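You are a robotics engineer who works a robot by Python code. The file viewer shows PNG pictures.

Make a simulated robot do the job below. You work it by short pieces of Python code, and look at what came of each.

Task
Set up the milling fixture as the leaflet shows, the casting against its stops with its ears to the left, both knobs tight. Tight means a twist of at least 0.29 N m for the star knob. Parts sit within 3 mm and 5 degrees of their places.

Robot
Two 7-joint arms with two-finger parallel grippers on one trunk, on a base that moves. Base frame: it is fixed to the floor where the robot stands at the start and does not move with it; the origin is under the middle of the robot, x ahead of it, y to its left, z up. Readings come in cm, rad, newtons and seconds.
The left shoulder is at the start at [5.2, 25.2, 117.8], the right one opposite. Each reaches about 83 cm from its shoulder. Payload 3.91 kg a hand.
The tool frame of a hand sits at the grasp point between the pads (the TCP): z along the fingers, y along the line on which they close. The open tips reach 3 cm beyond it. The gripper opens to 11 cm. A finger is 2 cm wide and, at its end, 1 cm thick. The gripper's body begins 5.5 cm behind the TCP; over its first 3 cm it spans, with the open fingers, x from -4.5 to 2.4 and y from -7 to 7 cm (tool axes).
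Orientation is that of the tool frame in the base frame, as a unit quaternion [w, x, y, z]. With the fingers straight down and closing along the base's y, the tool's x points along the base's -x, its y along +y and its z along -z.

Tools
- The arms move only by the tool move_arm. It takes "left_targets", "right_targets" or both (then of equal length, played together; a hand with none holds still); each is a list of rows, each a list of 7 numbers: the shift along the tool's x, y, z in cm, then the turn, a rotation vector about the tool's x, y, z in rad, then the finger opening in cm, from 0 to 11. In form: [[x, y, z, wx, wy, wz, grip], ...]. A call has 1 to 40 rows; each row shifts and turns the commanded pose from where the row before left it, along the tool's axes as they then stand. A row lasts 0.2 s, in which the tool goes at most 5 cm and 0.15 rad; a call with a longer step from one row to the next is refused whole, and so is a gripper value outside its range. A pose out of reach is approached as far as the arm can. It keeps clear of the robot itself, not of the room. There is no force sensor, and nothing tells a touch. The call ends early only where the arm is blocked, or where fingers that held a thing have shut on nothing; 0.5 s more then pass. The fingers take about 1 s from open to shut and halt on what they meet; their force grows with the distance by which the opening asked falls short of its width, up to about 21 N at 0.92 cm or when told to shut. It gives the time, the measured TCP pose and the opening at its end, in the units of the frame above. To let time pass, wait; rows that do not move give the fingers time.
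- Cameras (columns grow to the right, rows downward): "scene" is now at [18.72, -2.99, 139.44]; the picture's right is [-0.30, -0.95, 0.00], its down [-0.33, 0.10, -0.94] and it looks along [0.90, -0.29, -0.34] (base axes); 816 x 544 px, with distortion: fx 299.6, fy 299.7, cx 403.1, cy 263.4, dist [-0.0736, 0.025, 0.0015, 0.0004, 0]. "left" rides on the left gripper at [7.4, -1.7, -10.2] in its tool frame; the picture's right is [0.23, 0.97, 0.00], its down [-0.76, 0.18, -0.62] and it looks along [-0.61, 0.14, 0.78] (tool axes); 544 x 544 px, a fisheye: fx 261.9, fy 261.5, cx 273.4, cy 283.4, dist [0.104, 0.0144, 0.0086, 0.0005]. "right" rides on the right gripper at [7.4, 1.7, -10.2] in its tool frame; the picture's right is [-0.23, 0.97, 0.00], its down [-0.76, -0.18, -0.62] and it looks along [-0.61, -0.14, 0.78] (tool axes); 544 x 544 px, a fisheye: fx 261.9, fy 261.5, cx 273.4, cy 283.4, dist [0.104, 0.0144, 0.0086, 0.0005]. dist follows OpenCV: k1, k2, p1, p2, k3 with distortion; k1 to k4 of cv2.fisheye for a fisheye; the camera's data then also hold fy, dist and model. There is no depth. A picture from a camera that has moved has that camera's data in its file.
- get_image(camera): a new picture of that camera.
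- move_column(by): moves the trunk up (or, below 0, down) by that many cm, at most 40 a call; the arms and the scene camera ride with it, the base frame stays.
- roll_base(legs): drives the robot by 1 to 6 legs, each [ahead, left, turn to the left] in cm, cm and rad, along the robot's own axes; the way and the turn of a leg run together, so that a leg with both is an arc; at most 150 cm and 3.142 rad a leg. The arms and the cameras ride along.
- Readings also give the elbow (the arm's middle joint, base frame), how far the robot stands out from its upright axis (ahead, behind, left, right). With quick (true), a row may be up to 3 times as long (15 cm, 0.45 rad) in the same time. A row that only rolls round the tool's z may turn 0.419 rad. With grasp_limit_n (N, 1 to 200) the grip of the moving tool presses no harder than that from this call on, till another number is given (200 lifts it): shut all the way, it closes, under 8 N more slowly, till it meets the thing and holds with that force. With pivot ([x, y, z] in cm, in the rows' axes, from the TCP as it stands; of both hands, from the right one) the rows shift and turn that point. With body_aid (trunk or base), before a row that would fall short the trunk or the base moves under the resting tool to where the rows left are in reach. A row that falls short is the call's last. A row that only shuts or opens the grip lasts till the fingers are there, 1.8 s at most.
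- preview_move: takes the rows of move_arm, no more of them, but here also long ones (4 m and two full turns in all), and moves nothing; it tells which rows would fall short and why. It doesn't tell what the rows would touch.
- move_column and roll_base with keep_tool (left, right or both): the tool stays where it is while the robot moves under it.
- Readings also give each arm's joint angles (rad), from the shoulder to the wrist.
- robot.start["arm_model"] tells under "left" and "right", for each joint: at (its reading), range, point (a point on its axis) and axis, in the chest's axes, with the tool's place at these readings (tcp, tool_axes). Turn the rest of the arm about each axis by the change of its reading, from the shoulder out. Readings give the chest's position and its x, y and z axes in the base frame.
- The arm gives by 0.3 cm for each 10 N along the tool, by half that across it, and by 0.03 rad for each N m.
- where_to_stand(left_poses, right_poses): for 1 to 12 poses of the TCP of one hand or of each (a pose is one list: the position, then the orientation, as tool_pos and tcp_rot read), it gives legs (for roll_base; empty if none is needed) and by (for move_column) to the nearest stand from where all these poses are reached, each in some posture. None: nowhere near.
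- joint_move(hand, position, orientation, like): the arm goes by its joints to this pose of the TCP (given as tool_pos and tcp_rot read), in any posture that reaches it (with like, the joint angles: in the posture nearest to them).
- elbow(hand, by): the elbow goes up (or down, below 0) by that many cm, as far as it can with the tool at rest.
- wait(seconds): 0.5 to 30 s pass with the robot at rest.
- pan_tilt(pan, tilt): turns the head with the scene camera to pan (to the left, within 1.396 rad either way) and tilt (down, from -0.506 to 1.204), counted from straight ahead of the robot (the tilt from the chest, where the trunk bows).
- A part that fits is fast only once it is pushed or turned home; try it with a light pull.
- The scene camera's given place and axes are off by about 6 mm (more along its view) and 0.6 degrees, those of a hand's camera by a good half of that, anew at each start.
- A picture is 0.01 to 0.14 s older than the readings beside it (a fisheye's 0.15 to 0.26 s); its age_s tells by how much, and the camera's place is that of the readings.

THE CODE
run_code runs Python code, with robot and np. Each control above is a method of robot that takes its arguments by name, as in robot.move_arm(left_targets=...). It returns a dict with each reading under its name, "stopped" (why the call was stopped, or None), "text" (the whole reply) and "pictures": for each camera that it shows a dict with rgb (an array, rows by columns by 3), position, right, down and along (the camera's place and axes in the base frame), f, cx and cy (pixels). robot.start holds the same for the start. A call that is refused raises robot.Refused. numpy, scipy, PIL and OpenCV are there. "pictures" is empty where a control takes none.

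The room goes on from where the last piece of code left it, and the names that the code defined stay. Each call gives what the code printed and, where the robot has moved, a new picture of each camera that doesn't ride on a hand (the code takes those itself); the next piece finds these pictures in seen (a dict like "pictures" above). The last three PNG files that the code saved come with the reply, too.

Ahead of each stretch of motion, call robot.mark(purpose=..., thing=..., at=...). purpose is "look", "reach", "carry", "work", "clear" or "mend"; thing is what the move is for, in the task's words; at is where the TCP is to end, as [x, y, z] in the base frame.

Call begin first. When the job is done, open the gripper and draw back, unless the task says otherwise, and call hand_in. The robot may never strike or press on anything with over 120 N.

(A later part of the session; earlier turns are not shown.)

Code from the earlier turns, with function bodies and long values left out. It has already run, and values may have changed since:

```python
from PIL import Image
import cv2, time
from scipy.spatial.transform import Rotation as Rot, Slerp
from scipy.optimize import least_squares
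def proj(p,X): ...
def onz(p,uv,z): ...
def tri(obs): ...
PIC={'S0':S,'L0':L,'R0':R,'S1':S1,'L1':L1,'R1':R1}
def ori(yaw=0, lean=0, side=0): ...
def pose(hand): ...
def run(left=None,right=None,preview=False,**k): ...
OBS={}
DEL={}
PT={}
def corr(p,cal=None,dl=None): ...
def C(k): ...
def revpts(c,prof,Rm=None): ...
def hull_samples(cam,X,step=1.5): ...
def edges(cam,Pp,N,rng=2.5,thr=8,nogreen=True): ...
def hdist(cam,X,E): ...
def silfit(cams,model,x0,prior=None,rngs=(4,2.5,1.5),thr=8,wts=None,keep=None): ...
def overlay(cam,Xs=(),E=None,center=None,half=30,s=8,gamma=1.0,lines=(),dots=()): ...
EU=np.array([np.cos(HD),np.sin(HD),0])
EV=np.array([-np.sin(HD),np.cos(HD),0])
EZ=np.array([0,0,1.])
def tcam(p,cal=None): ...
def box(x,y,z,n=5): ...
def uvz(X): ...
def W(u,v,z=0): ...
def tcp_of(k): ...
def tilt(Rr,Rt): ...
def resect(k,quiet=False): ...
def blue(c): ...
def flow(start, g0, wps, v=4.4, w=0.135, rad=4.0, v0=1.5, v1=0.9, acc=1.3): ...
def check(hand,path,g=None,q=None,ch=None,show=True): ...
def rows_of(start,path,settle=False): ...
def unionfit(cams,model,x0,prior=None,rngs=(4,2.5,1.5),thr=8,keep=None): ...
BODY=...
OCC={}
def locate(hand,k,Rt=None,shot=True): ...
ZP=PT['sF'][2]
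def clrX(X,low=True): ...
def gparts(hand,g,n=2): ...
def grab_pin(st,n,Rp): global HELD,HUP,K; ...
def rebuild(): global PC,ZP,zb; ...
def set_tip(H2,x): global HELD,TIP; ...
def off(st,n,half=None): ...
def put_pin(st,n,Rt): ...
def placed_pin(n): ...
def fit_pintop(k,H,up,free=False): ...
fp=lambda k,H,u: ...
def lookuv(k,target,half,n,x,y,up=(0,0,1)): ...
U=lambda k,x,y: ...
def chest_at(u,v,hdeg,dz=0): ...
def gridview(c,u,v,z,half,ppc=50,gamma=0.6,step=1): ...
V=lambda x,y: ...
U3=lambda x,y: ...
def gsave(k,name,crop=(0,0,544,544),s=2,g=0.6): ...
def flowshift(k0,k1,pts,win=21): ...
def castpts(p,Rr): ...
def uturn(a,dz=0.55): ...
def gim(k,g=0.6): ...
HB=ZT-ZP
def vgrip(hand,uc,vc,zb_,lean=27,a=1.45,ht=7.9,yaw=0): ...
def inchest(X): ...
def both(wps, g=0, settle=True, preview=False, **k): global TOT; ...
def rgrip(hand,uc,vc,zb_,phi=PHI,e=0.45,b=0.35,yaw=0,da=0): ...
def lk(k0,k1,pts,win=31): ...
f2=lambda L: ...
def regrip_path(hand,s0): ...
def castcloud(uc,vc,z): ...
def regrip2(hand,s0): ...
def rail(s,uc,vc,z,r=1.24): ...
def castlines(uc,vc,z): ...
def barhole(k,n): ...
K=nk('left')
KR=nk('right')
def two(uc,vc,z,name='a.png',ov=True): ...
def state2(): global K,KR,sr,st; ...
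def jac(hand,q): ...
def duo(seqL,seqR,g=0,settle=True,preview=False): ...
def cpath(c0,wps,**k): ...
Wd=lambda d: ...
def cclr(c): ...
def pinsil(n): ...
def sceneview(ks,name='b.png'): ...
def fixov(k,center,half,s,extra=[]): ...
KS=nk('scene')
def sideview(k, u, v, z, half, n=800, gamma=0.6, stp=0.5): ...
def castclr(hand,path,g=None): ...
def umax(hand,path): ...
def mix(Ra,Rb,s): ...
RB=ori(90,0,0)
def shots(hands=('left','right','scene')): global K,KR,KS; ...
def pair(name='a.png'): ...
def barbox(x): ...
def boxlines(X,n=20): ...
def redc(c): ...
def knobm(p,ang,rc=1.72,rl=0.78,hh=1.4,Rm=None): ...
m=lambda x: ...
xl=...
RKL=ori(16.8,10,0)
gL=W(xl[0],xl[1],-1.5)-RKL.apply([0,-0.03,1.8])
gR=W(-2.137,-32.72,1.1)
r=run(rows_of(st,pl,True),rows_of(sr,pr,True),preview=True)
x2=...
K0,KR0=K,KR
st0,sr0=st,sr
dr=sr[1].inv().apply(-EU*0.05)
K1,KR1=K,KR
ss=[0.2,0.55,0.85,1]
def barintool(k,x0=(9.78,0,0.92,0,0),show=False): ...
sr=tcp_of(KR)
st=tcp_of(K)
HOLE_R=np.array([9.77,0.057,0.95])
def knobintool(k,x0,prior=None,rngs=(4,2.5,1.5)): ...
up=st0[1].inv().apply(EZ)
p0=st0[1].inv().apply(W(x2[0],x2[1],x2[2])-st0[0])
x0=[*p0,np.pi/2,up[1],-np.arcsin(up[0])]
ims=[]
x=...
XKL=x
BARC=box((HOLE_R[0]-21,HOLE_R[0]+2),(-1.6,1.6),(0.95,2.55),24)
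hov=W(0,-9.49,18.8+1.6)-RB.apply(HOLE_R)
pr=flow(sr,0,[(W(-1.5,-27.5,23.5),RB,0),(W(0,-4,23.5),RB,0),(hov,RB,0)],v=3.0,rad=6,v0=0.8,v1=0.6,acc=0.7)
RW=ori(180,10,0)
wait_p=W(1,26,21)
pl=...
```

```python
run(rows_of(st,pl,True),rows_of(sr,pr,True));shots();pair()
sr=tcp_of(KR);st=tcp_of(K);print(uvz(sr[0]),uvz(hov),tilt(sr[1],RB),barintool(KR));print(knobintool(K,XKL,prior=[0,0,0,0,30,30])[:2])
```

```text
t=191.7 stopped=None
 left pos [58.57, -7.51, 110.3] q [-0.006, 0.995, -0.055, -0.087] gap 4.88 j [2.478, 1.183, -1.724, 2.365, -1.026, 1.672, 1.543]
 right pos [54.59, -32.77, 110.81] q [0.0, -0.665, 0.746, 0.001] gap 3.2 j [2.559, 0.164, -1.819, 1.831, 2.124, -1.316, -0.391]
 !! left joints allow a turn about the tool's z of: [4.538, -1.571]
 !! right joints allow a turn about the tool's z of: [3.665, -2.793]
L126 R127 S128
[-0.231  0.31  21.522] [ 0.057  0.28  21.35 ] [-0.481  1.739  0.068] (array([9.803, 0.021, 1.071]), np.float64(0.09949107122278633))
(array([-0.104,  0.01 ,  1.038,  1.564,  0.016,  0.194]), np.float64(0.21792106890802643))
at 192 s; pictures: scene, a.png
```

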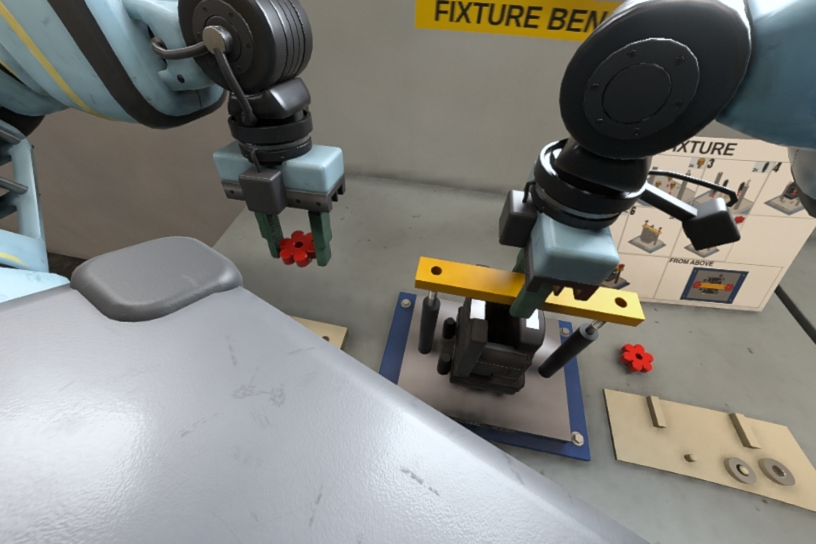

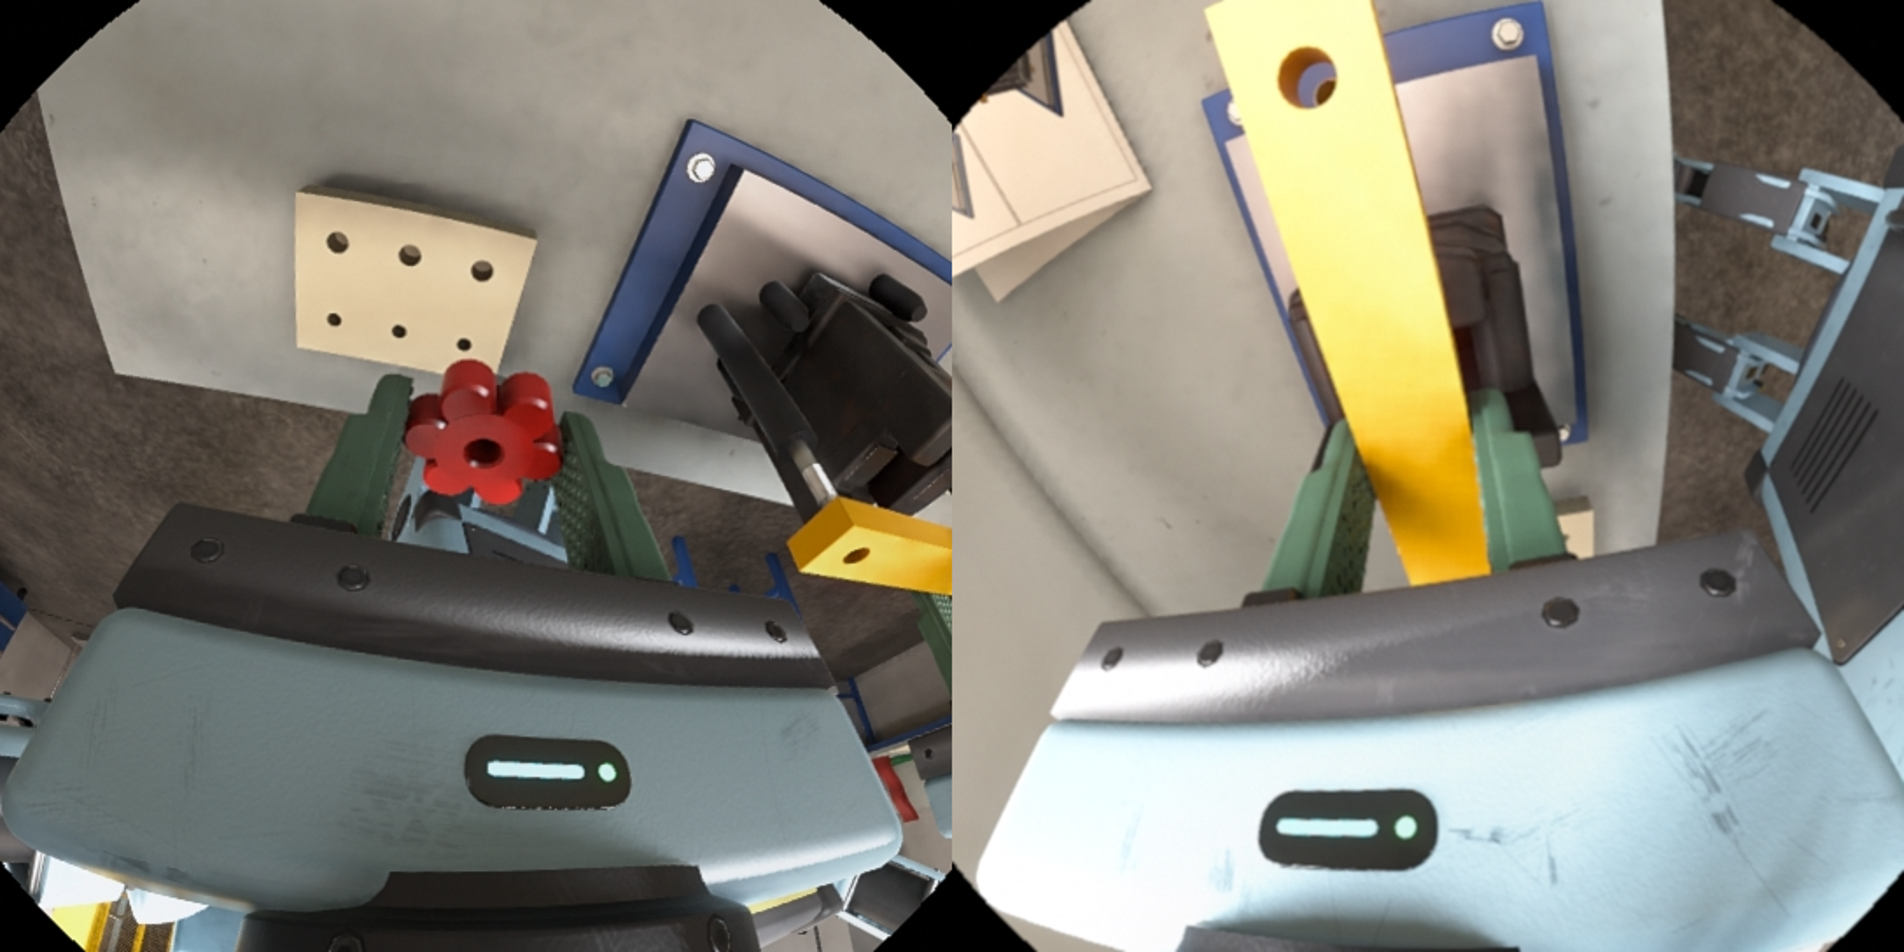

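```python
def line_pts(k,a,b,n=60,rng=4,thr=8):
    c=C(k);X=np.linspace(W(*a),W(*b),n);uv=proj(c,X);t=np.gradient(uv,axis=0);t/=np.linalg.norm(t,axis=1)[:,None];N=np.c_[-t[:,1],t[:,0]]
    H_,W_=c['rgb'].shape[:2];ok=(uv[:,0]>7)&(uv[:,0]<W_-7)&(uv[:,1]>7)&(uv[:,1]<H_-7)&((X-c['position'])@c['along']>0)
    if k[0]!='S': ok&=np.hypot(uv[:,0]-c['cx'],uv[:,1]-c['cy'])<315
    if not ok.any(): return np.zeros((0,2))
    return edges(c,uv[ok],N[ok],rng=rng,thr=thr)
U3=lambda X:np.c_[(X-W(0,0,0))@EU,(X-W(0,0,0))@EV,X[:,2]-ZP]
ims=[gridview(C(k),0,0,0,(12,17),ppc=26,gamma=0.9,step=2) for k in ('R100',KR,'R102','R76')]
Image.fromarray(np.vstack([np.hstack(ims[:2]),np.hstack(ims[2:])])).save('a.png')
studm=lambda sg,du=0,dv=0:[revpts(W(du,sg*9.49+dv,0),[(1.1,0),(1.1,1)]),revpts(W(du,sg*9.49+dv,0),[(1.1,13.8)]),revpts(W(du,sg*9.49+dv,0),[(0.49,13.8),(0.5,17.5),(0.35,17.72)])]
holes=[sr[1].apply(revpts(HOLE_R-[d,0,0],[(0.6,0)]))+sr[0] for d in (0,19)]
bl=boxlines(sr[1].apply(box((HOLE_R[0]-21,HOLE_R[0]+2),(-1.6+HOLE_R[1],1.6+HOLE_R[1]),(0.95,2.55),2))+sr[0])
a=overlay(C(KR),studm(-1)[1:]+holes[:1],center=proj(C(KR),holes[0]).mean(0),half=25,s=16,gamma=0.8)
b=overlay(C(K),studm(1)+holes[1:],lines=bl,center=(470,280),half=67,s=6,gamma=0.7)[:800,:800]
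c_=overlay(C(KS),studm(1)+holes[1:],lines=bl,center=(432,290),half=40,s=10,gamma=0.7);d=overlay(C(KS),studm(-1)+holes[:1],lines=bl,center=(608,320),half=40,s=10,gamma=0.7)
Image.fromarray(np.vstack([np.hstack([b,a]),np.hstack([c_,d])])).save('b.png')
```

```text
at 192 s; pictures: a.png, b.png
```

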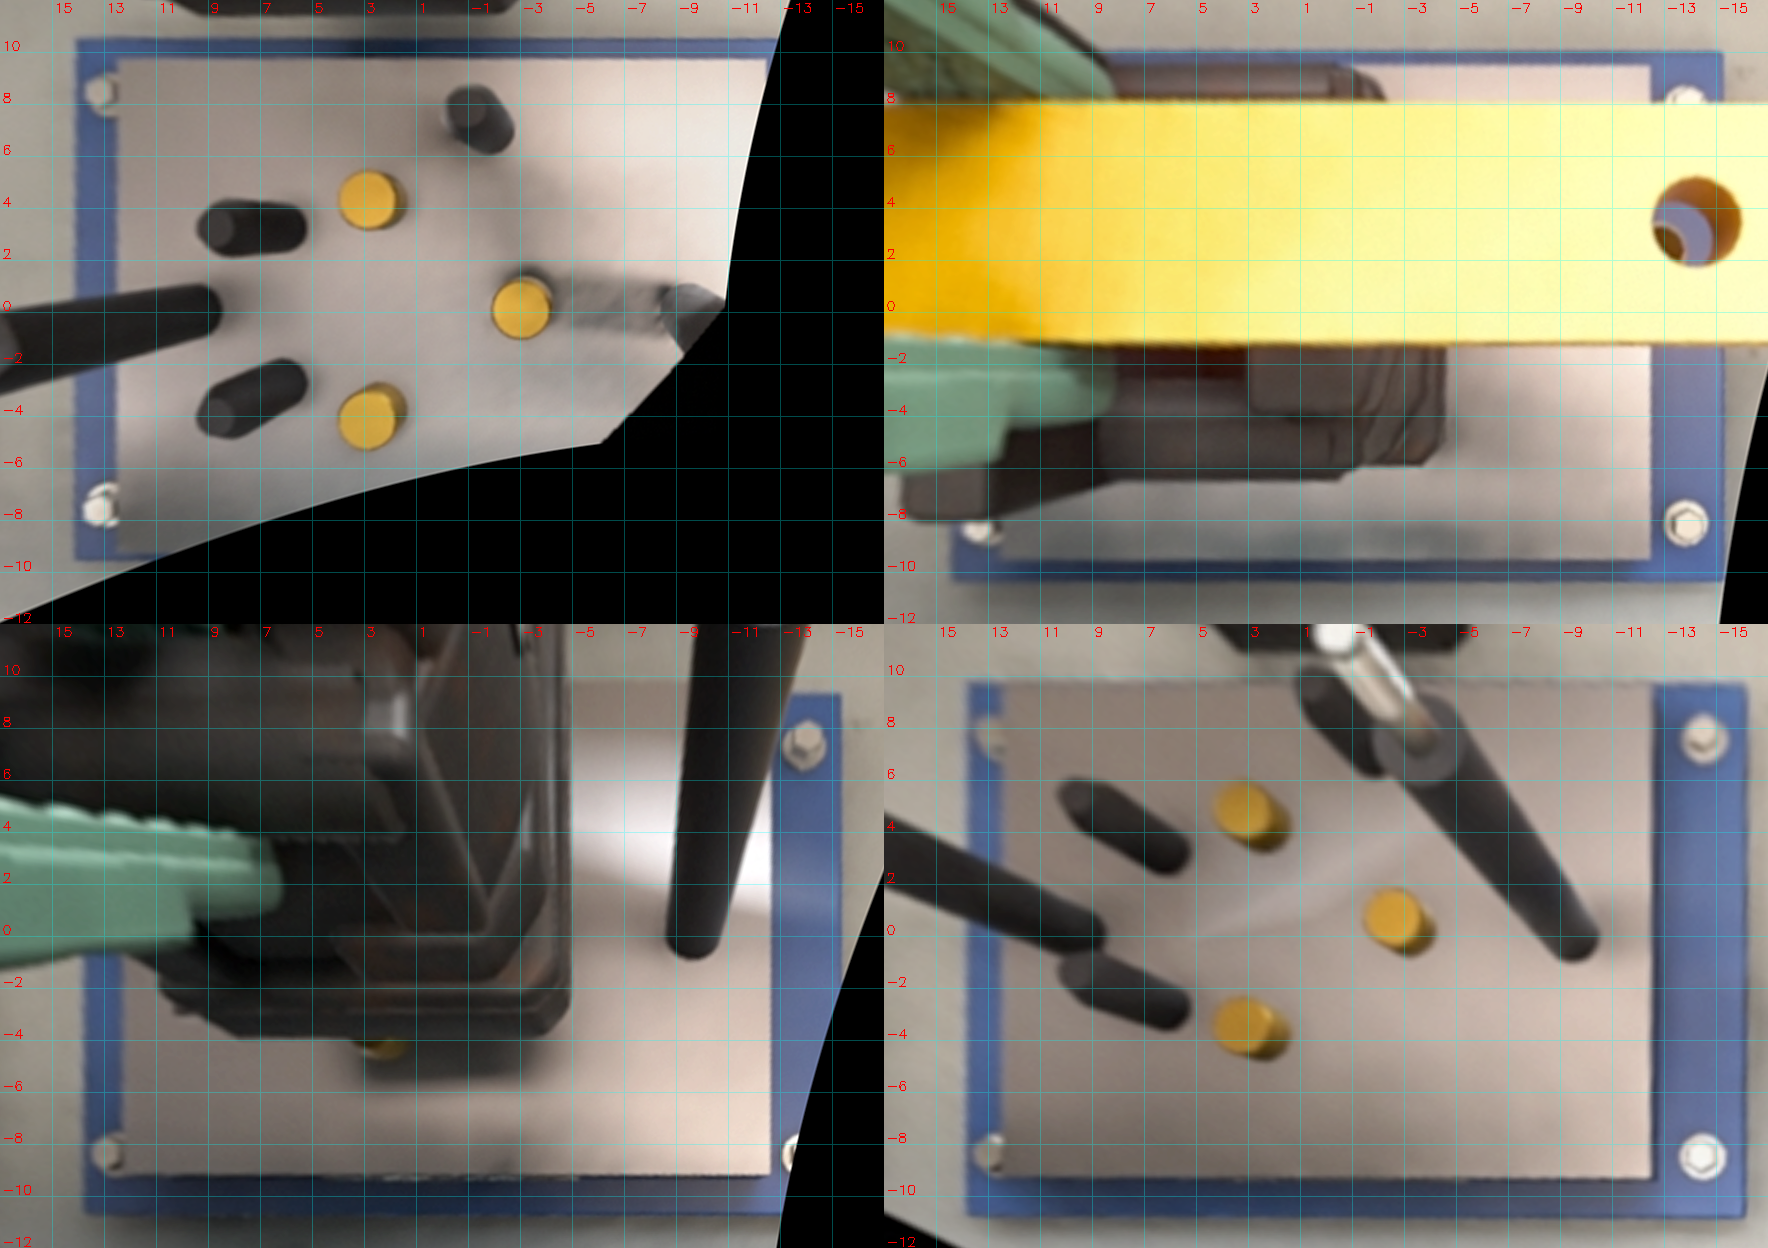

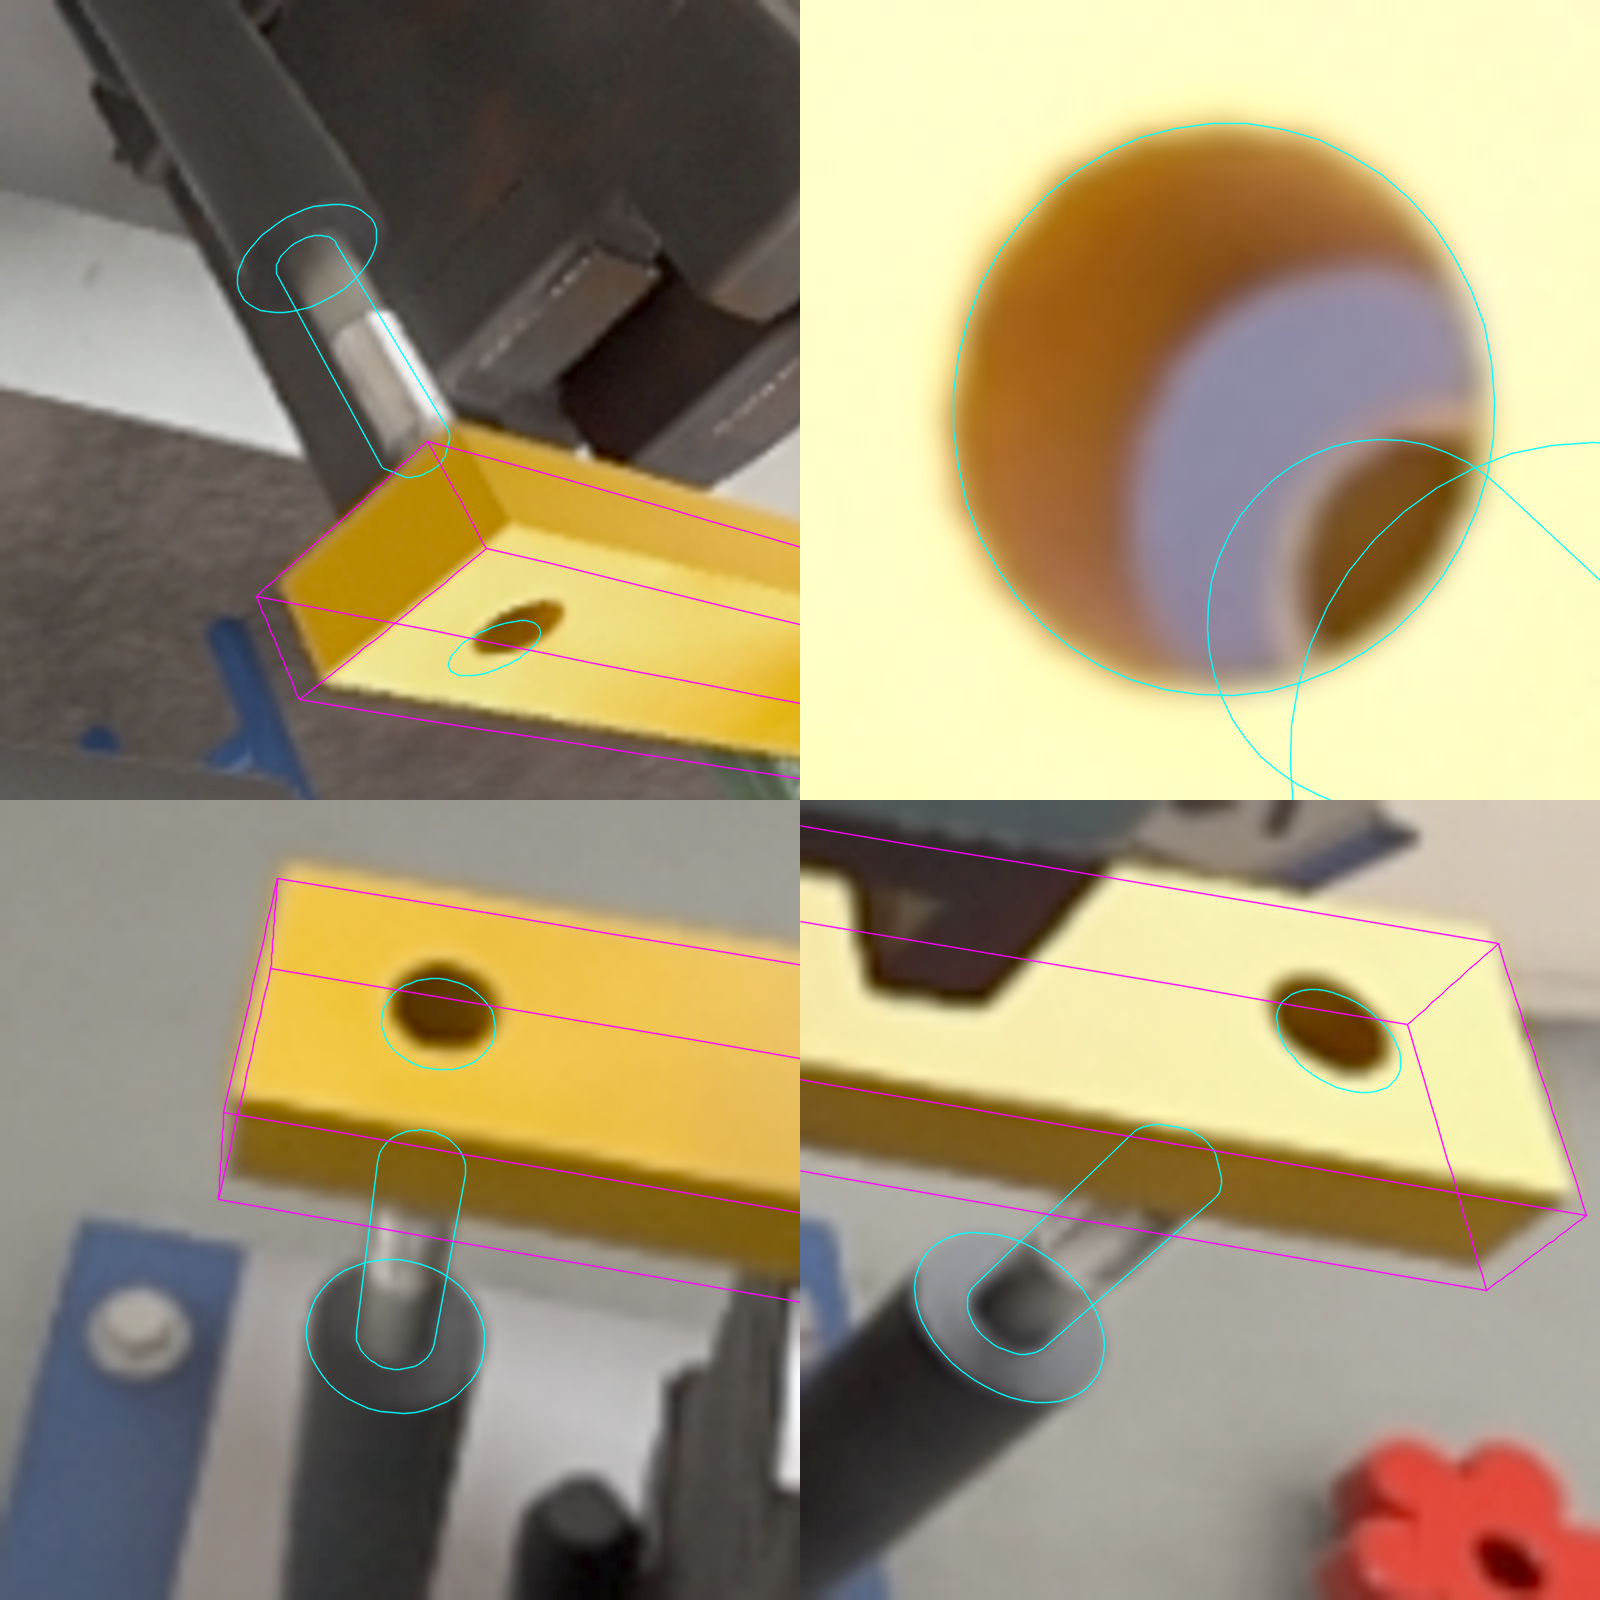

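```python
def freepx(k,uv,extra=[]):
    c=C(k);hd=c['cam'];ok=np.ones(len(uv),bool)
    if hd!='scene':
        ok&=np.array([cv2.pointPolygonTest(BODY[hd].astype(np.float32),(float(a),float(b)),True)<-4 for a,b in uv]);tc=tcam(PIC[k])
        for Y in gparts(hd,c['st'][hd+'_finger_gap'])[6:]+OCC.get(hd,[]): ok&=hdist(tc,Y,uv)>4
    for Y in WOCC+extra:
        if ((Y-c['position'])@c['along']).min()>1: ok&=hdist(c,Y,uv)>4
    return ok
Bw=lambda a,b,c_,n=3:W(0,0,0)+box(a,b,c_,n)@np.array([EU,EV,EZ])
WOCC=[Bw((-5.5,6.1),(-4.6,5.2),(1.4,5)),Bw((-5,5.6),(-4.4,4.9),(5,12)),Bw((-5.2,5.8),(3,4.9),(5,15.9)),Bw((-3.2,3.8),(-4.3,-1),(5,14))]+[revpts(W(0,sg*9.49,0),[(1.1,z0),(1.1,z0+3)]) for sg in (1,-1) for z0 in range(0,18,3)]+[pinsil(n) for n in ('bhB','bhF','bhL')]
EDG={'pF':(0,-9.25,0),'pB':(0,9.75,0),'pL':(1,12.5,0),'pR':(1,-12.5,0),'bF':(0,-10.75,-2.44),'bB':(0,11.25,-2.44),'bL':(1,16,-2.44),'bR':(1,-16,-2.44)}
def edge_obs(k,n,rng=4):
    ax,val,z=EDG[n];cp=uvz(C(k)['position'])
    lo,hi=((-12,12) if ax==0 else (-8.7,9.2)) if n[0]=='p' else ((-15.5,15.5) if ax==0 else (-10.2,10.7))
    out=np.sign(val)*(cp[ax]-val)
    if out>-0.3 and out<cp[2]*(0.25 if n[0]=='p' else 0.7): return np.zeros((0,2))   # side face seen edge-on
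    if n[0]=='b' and out<0 and -out/(cp[2]+2.44)*2.44>abs(val-EDG['p'+n[1]][1])-0.45: return np.zeros((0,2))
    a,b=((val,lo,z),(val,hi,z)) if ax==0 else ((lo,val,z),(hi,val,z))
    E=line_pts(k,a,b,n=80,rng=rng,thr=6)
    return E[freepx(k,E)] if len(E) else E
sav=WOCC;WOCC=sav[4:]+[Bw((12.4,24),(0,10),(HB,11))]
for k in ('R76','R77','R90','R100','L89'):
    o={}
    for n in EDG:
        E=edge_obs(k,n,2.5)
        if len(E)>10:
            X=U3(onz(C(k),E,ZP+EDG[n][2]));ax=EDG[n][0];s=least_squares(lambda p:X[:,ax]-p[0]-p[1]*X[:,1-ax],[EDG[n][1],0],loss='cauchy',f_scale=0.02).x;o[n]=(round(s[0],2),round(s[1]*1000,1),len(E))
    print(k,o)
WOCC=sav
```

```text
R76 {'pB': (np.float64(9.87), np.float64(-3.1), 37), 'pL': (np.float64(12.49), np.float64(-2.1), 59), 'bL': (np.float64(16.02), np.float64(-3.0), 54)}
R77 {'pB': (np.float64(9.72), np.float64(-0.6), 75), 'pL': (np.float64(12.42), np.float64(-1.8), 14), 'pR': (np.float64(-12.46), np.float64(-1.4), 27), 'bL': (np.float64(15.95), np.float64(-0.2), 12), 'bR': (np.float64(-16.05), np.float64(0.2), 28)}
R90 {'pB': (np.float64(9.71), np.float64(1.3), 60), 'pL': (np.float64(12.51), np.float64(0.3), 40), 'bB': (np.float64(11.24), np.float64(1.2), 58), 'bL': (np.float64(16.12), np.float64(-3.4), 43)}
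R100 {'pB': (np.float64(9.74), np.float64(1.7), 80), 'pL': (np.float64(12.5), np.float64(-2.0), 61), 'bB': (np.float64(11.24), np.float64(0.2), 73), 'bL': (np.float64(16.07), np.float64(-4.1), 59)}
L89 {'pF': (np.float64(-9.26), np.float64(7.3), 38), 'pB': (np.float64(9.73), np.float64(4.7), 40), 'pR': (np.float64(-12.53), np.float64(-1.6), 61), 'bB': (np.float64(11.02), np.float64(4.3), 29), 'bR': (np.float64(-16.1), np.float64(-2.5), 52)}
at 192 s; pictures: none, as the robot has not moved
```

```python
EDG={'pF':(0,-9.265,0),'pB':(0,9.735,0),'pL':(1,12.5,0),'pR':(1,-12.5,0),'bF':(0,-10.765,-2.4),'bB':(0,11.235,-2.4),'bL':(1,16.02,-2.4),'bR':(1,-16.02,-2.4)};PY=-0.0013
STU={'L':W(-9.5*PY,9.5,0),'R':W(9.5*PY,-9.5,0)}
def eresect(k,sils=[],extra=[],quiet=False,pri=(.12,.002)):
    d0=DEL['S63'] if k[0]=='S' else np.zeros(6);d=DEL.get(k,d0);DEL[k]=d
    ns=[n for kk,n in OBS if kk==k and n[0]=='k']
    for rng in (4,2.5,1.5):
        Es={n:edge_obs(k,n,rng) for n in EDG};Es={n:E[freepx(k,E,extra)] for n,E in Es.items() if len(E)>5};Es={n:E for n,E in Es.items() if len(E)>5}
        Ss=[]
        for X,keep in sils:
            P_,N_=hull_samples(C(k),X,1.0);ok=keep(C(k),P_) if keep else np.ones(len(P_),bool);Ss.append(edges(C(k),P_[ok],N_[ok],rng=rng,thr=6))
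        def f(d,parts=False):
            c=corr(PIC[k],None,d);r={}
            for n,E in Es.items():
                ax,val,z=EDG[n];Xw=onz(c,E,ZP+z);X=U3(Xw);e=X[:,ax]-val+(PY*X[:,1] if ax==0 else -PY*X[:,0])
                r[n]=e/(0.02 if n[0]=='p' else 0.04)/np.sqrt(max(len(E),20)/2)
            for i,((X,_),E) in enumerate(zip(sils,Ss)):
                if len(E): r['s%d'%i]=hdist(c,X,E)/0.25/np.sqrt(max(len(E),12)/3)
            for n in ns: r[n]=(proj(c,PT[n])-OBS[(k,n)]).ravel()/0.3
            if parts: return r
            return np.r_[np.concatenate(list(r.values())),(d-d0)/np.array([pri[0]]*3+[pri[1]]*3)]
        s=least_squares(f,d,loss='soft_l1',f_scale=1.0,x_scale='jac');d=s.x;DEL[k]=d
    if not quiet: print(k,'del',d[:3],d[3:]*1000,{n:(len(v),round(float(np.linalg.norm(v)),1)) for n,v in f(d,True).items()})
BART=box((HOLE_R[0]-21,HOLE_R[0]+2),(-1.6+HOLE_R[1],1.6+HOLE_R[1]),(0.95,2.55),2)
OCC['right']=[box((a,a+4),(-1.6,1.7),(0.95,2.55),3) for a in range(-12,12,4)];OCC['left']=[revpts([-0.2,0,1.1],[(2.6,0),(2.6,1.6)])]
eresect(KR);sr=tcp_of(KR);print(uvz(sr[0]),tilt(sr[1],RB))
for d in (0,19): print(uvz(sr[1].apply(HOLE_R-[d,0,0])+sr[0]))
AVAIL={'k0','k1','k2'};locate('left',K,shot=False);eresect(K)
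barw=[sr[1].apply(BART)+sr[0]]+[sr[1].apply(Y)+sr[0] for Y in gparts('right',3.2)]
eresect(KS,extra=barw+[Bw((-12,-5),(-3,20),(-3,0))])
def circ(k,P,r,free=False):
    c=C(k);mm=lambda x:revpts([x[0],x[1],P[2]],[(x[2] if free else r,0)]);x,Es,e=silfit([c],mm,[P[0],P[1]]+([r] if free else []),rngs=(4,2.5,1.2));return proj(c,[x[0],x[1],P[2]]),x,e
hl=sr[1].apply(HOLE_R-[19,0,0])+sr[0];hr=sr[1].apply(HOLE_R)+sr[0]
X,res=tri([(C(k),circ(k,hl,0.6,True)[0]) for k in (K,KS)]);print('left hole',uvz(X),res)
X,res=tri([(C(k),circ(k,hr,0.6,True)[0]) for k in (KR,KS)]);print('right hole',uvz(X),res)
def barviews():
    holes=[sr[1].apply(revpts(HOLE_R-[d,0,0],[(0.6,0)]))+sr[0] for d in (0,19)];bl=boxlines(sr[1].apply(BART)+sr[0])
    sm=lambda n:[revpts(STU[n],[(1.1,13.8)]),revpts(STU[n],[(0.49,13.8),(0.5,17.5),(0.35,17.72)]),revpts(STU[n],[(0.37,17.72)])]
    a=overlay(C(KR),sm('R')[1:]+holes[:1],center=proj(C(KR),holes[0]).mean(0),half=25,s=16,gamma=0.8)
    b=overlay(C(K),sm('L')+holes[1:],lines=bl,center=(470,280),half=67,s=6,gamma=0.7)[:800,:800]
    c_=overlay(C(KS),sm('L')+holes[1:],lines=bl,center=(432,290),half=40,s=10,gamma=0.7);d=overlay(C(KS),sm('R')+holes[:1],lines=bl,center=(608,320),half=40,s=10,gamma=0.7)
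    Image.fromarray(np.vstack([np.hstack([b,a]),np.hstack([c_,d])])).save('b.png')
barviews()
```

```text
R127 del [ 0.212 -0.032 -0.038] [-0.623 -0.909 -1.484] {'pF': (80, 1.0), 'pB': (28, 0.5), 'pR': (34, 0.5), 'bF': (79, 0.7), 'bB': (32, 0.4), 'bR': (22, 0.8)}
[ 0.003  0.294 21.482] [-1.102  0.83  -1.416]
[-0.068 -9.477 20.544]
[-0.041  9.523 20.522]
L126 del [ 0.074  0.022 -0.008] [-0.244 -1.397 -1.998] res {'k1': 0.15, 'k2': 0.18}
 tcp [ 58.562  -7.483 110.266] uvz [ 1.044 25.853 20.916] tilt 
L126 del [ 0.029 -0.115 -0.03 ] [-0.579 -0.562 -9.921] {'pF': (26, 3.1), 'pL': (80, 1.0), 'bB': (59, 0.8), 'k1': (2, 0.3), 'k2': (2, 0.6)}
S128 del [ 0.012 -0.051  0.058] [ 1.006 -0.504 -1.059] {'pB': (10, 2.0), 'pL': (60, 1.0), 'pR': (54, 1.4), 'bL': (54, 0.9), 'bR': (57, 0.8)}
left hole [ 0.01   9.484 20.527] [array([0.4, 0. ]), array([-0.2,  0.2])]
right hole [-0.053 -9.493 20.515] [array([ 0.1, -0.2]), array([-0.1, -0. ])]
at 192 s; pictures: b.png
```

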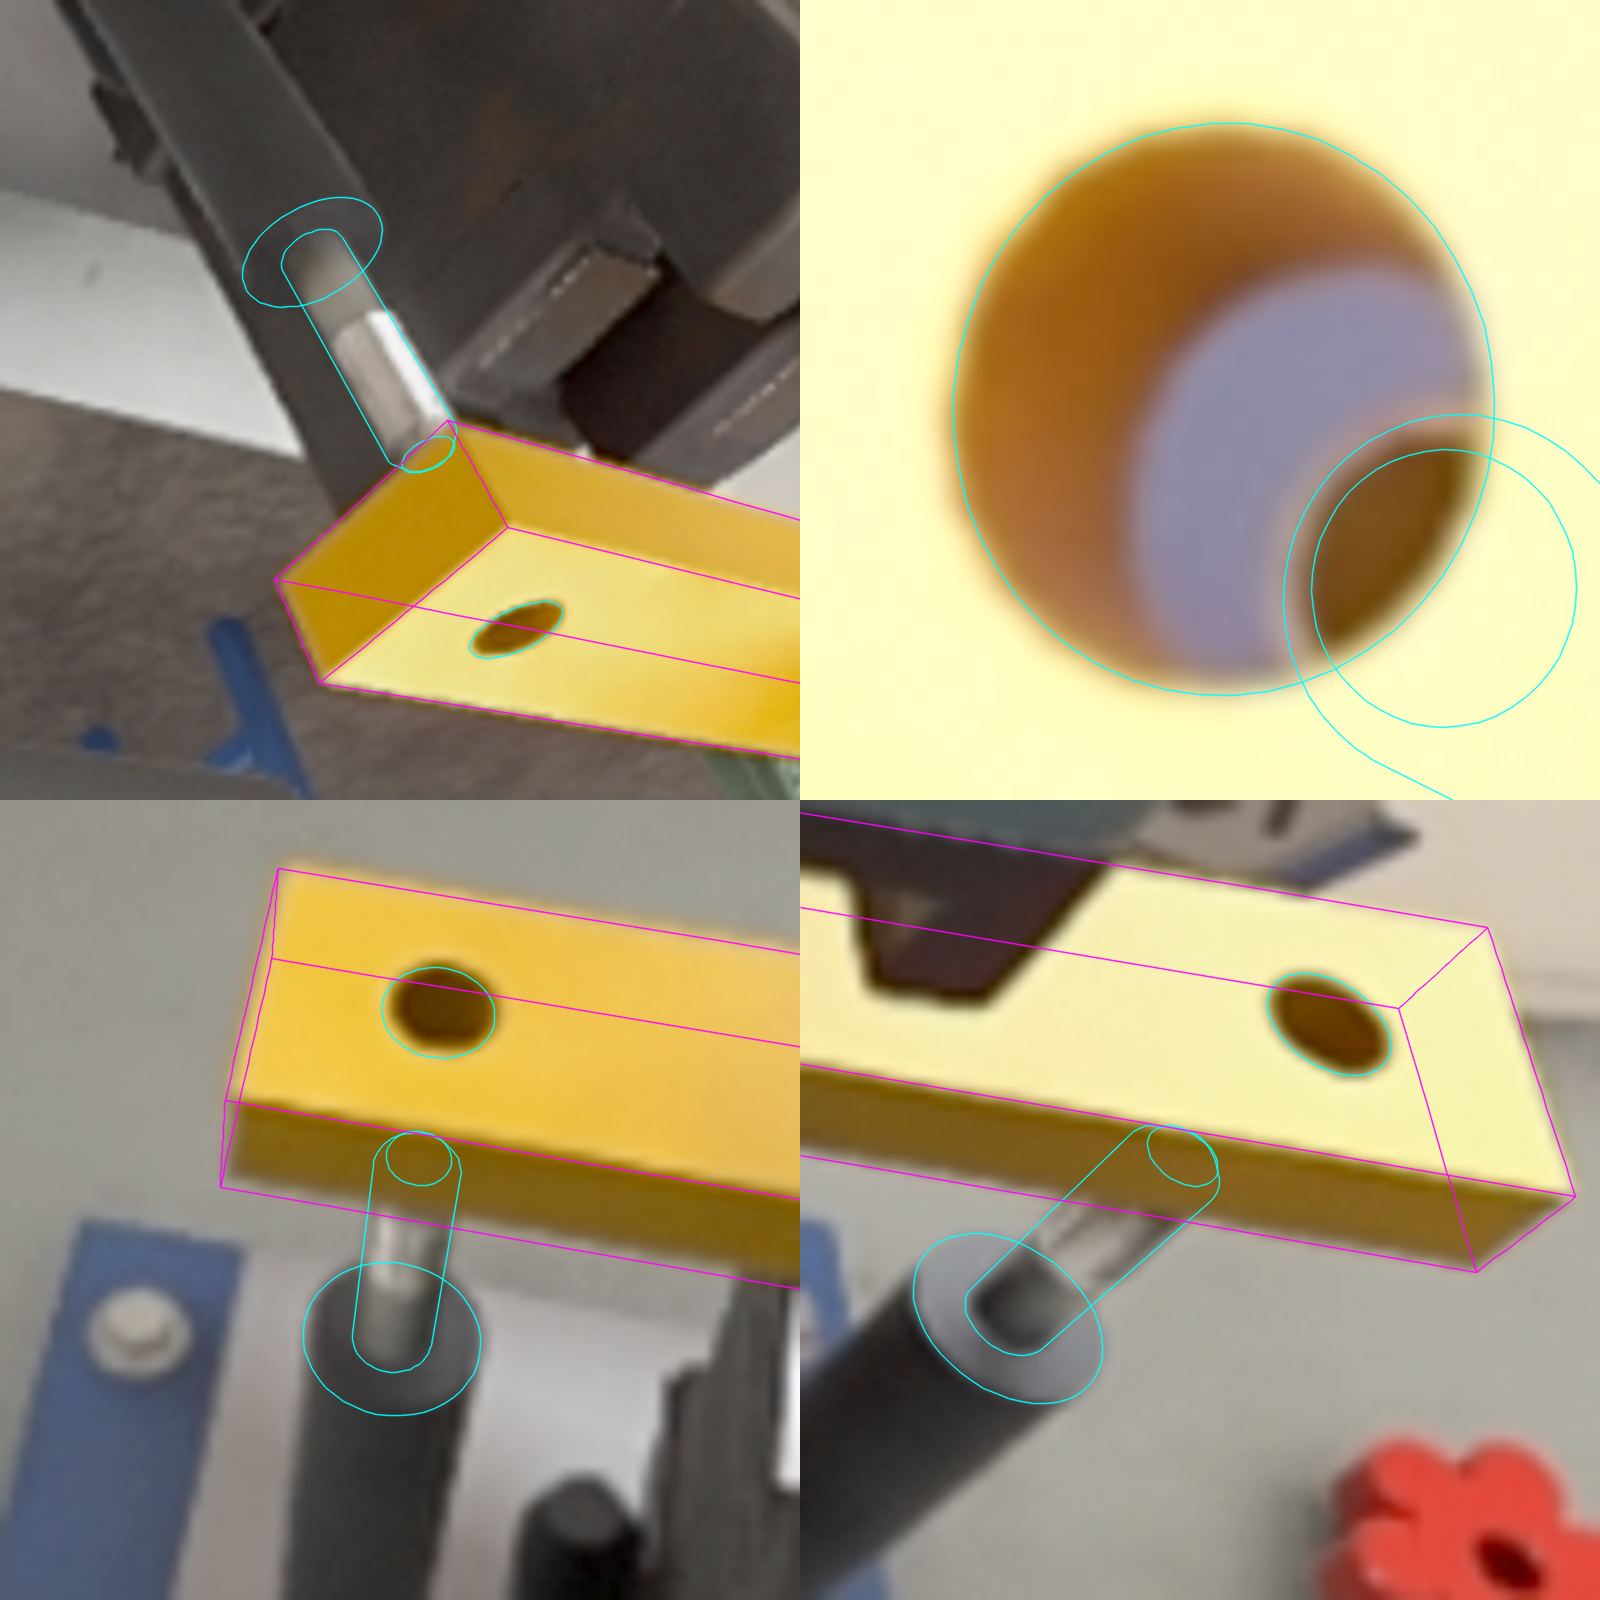

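```python
def mv(hand,s0,ds,g=0,**k):
    # ds: cumulative (u,v,z) offsets, one per row
    return run(**{hand:rows_of(s0,[(s0[0]+Wd(d),s0[1],g) for d in ds],True)},**k)
def barstate():
    global sr,KR,KS,K
    Kp,KSp=K,KS;shots();DEL[KS]=DEL[KSp]
    eresect(KR);sr=tcp_of(KR);print(uvz(sr[0]),tilt(sr[1],RB),barintool(KR))
    for d in (0,19): print(uvz(sr[1].apply(HOLE_R-[d,0,0])+sr[0]))
    for key in ('position','right','down','along'): PIC[K][key]=PIC[Kp][key];PIC[KS][key]=PIC[KSp][key]
    DEL[K]=DEL[Kp];barviews()
mv('right',sr,[(0.04,-0.02,-0.4),(0.04,-0.02,-0.75),(0.04,-0.02,-0.95)]);barstate()
```

```text
t=192.9 stopped=None
 right pos [54.67, -32.77, 109.89] q [0.0, -0.665, 0.746, 0.001] gap 3.2 j [2.543, 0.161, -1.829, 1.84, 2.107, -1.3, -0.382]
 !! right joints allow a turn about the tool's z of: [3.665, -2.793]
L129 R130 S131
R130 del [ 0.032 -0.047  0.06 ] [-0.658 -0.388 -1.508] {'pF': (80, 1.1), 'pB': (29, 0.5), 'pR': (35, 0.6), 'bF': (78, 0.7), 'bB': (32, 0.3), 'bR': (18, 0.9)}
[ 0.076  0.28  20.54 ] [-1.845  2.573 -1.167] (array([9.805, 0.019, 1.086]), np.float64(0.0870463806535895))
[ 0.005 -9.492 19.611]
[ 0.027  9.508 19.57 ]
at 193 s; pictures: scene, b.png
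```

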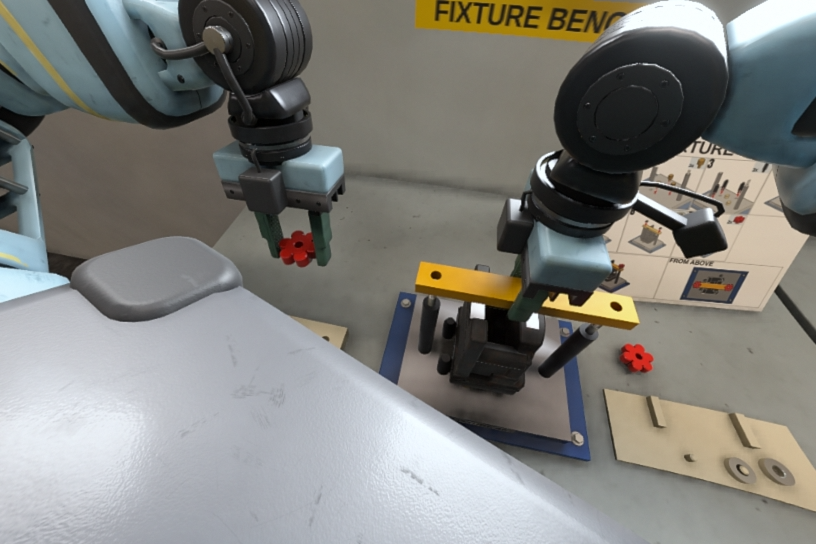

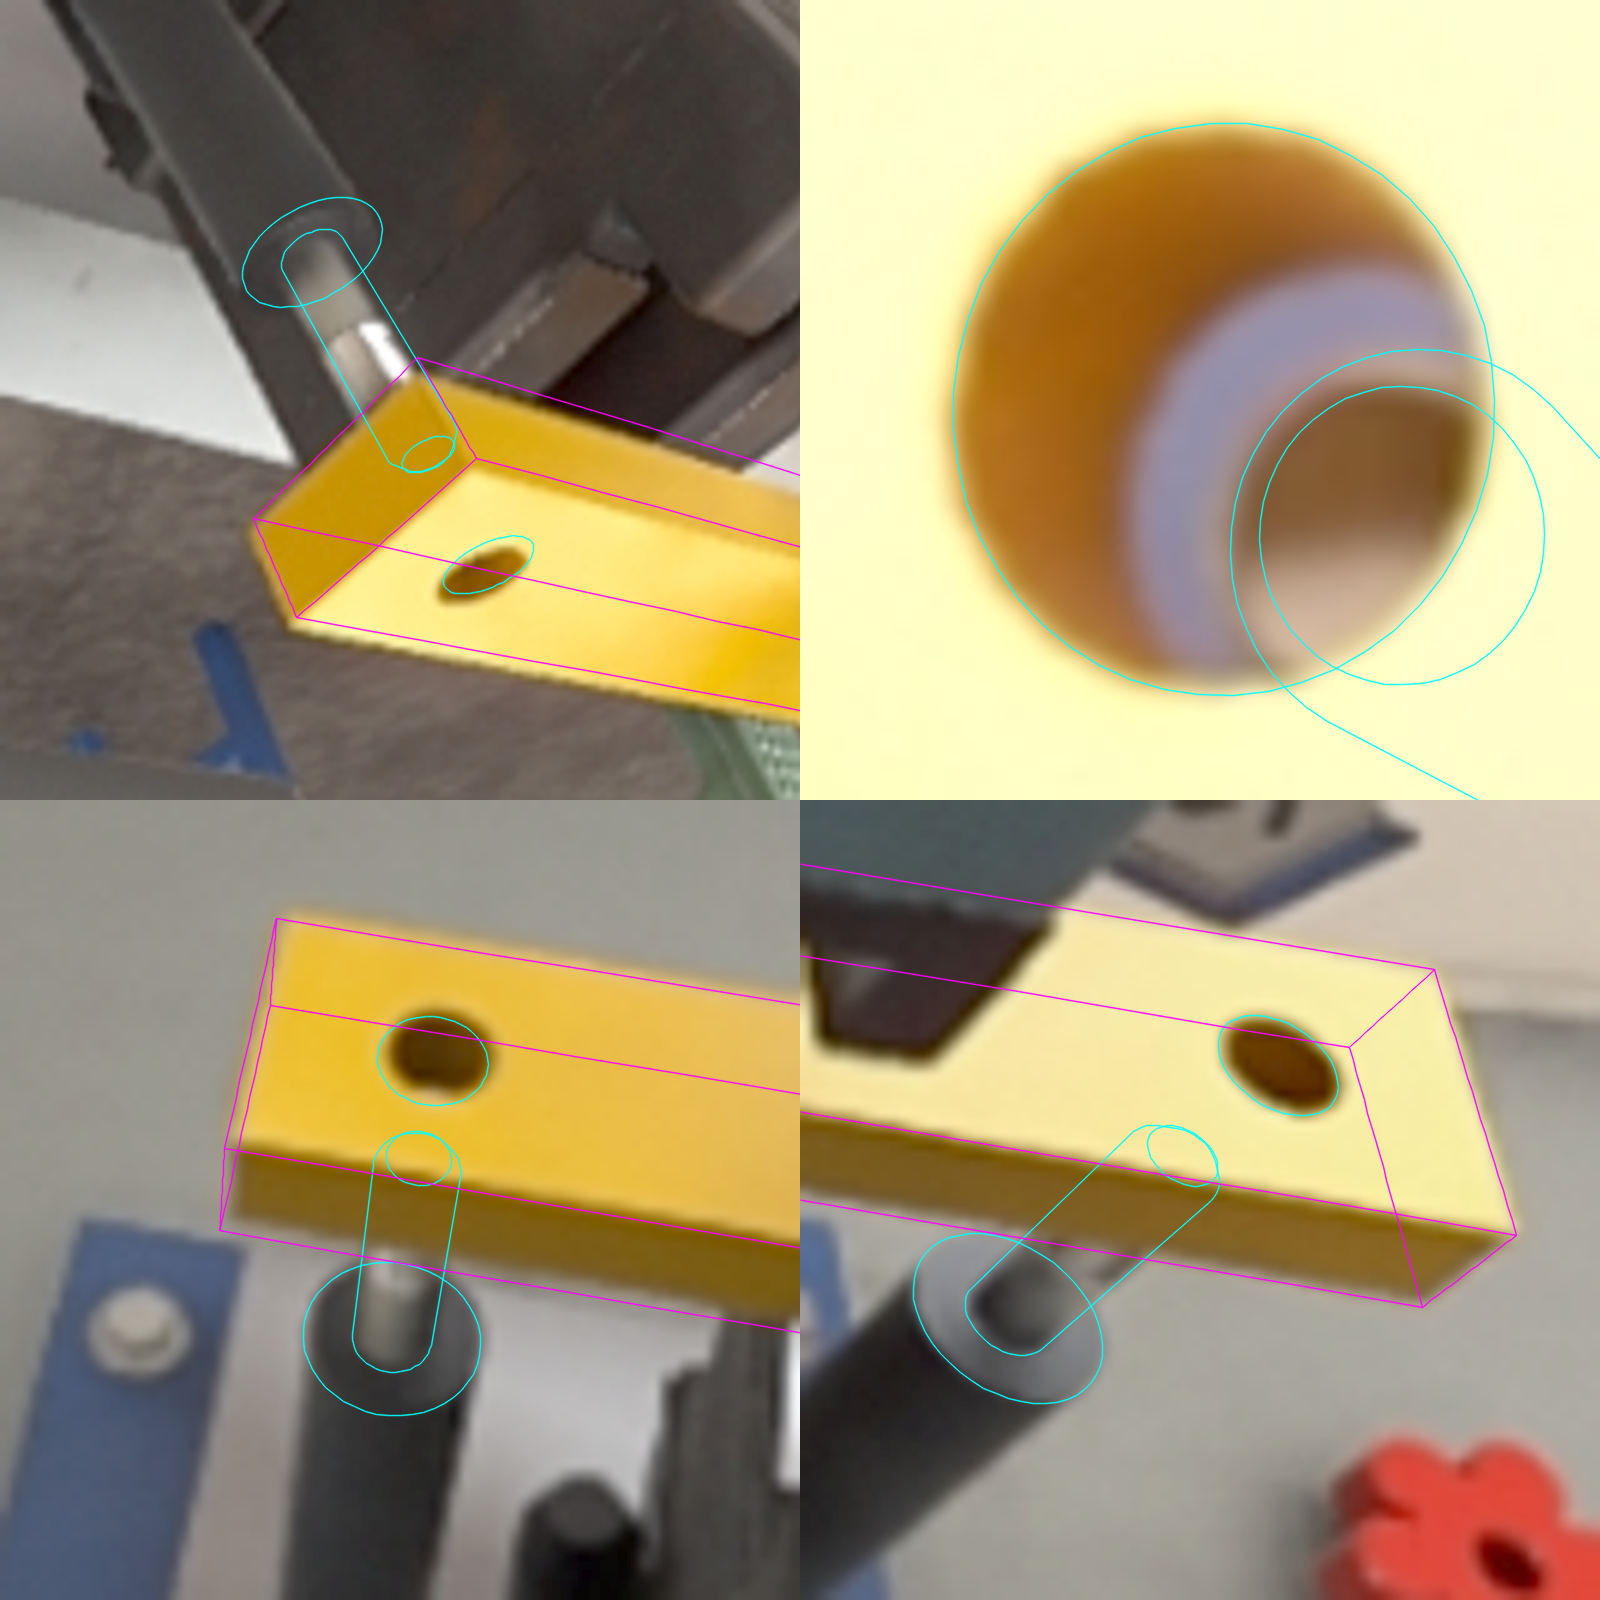

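```python
mv('right',sr,[(0,0,-0.25),(0,0,-0.5),(0,0,-0.75),(0,0,-1.05)]);barstate()
```

```text
t=194.2 stopped=None
 right pos [54.66, -32.68, 108.73] q [0.0, -0.665, 0.746, 0.001] gap 3.2 j [2.527, 0.155, -1.84, 1.852, 2.084, -1.281, -0.368]
 !! right joints allow a turn about the tool's z of: [3.665, -2.793]
L132 R133 S134
R133 del [ 0.005 -0.05  -0.058] [-0.572  0.057 -0.778] {'pF': (80, 1.0), 'pB': (28, 0.6), 'pR': (37, 0.5), 'bF': (77, 0.6), 'bB': (32, 0.4), 'bR': (13, 0.6)}
[ 0.019  0.373 19.401] [-2.494  1.109 -1.896] (array([9.804, 0.021, 1.076]), np.float64(0.08726971315033438))
[-0.057 -9.399 18.477]
[-0.021  9.601 18.427]
at 194 s; pictures: scene, b.png
```

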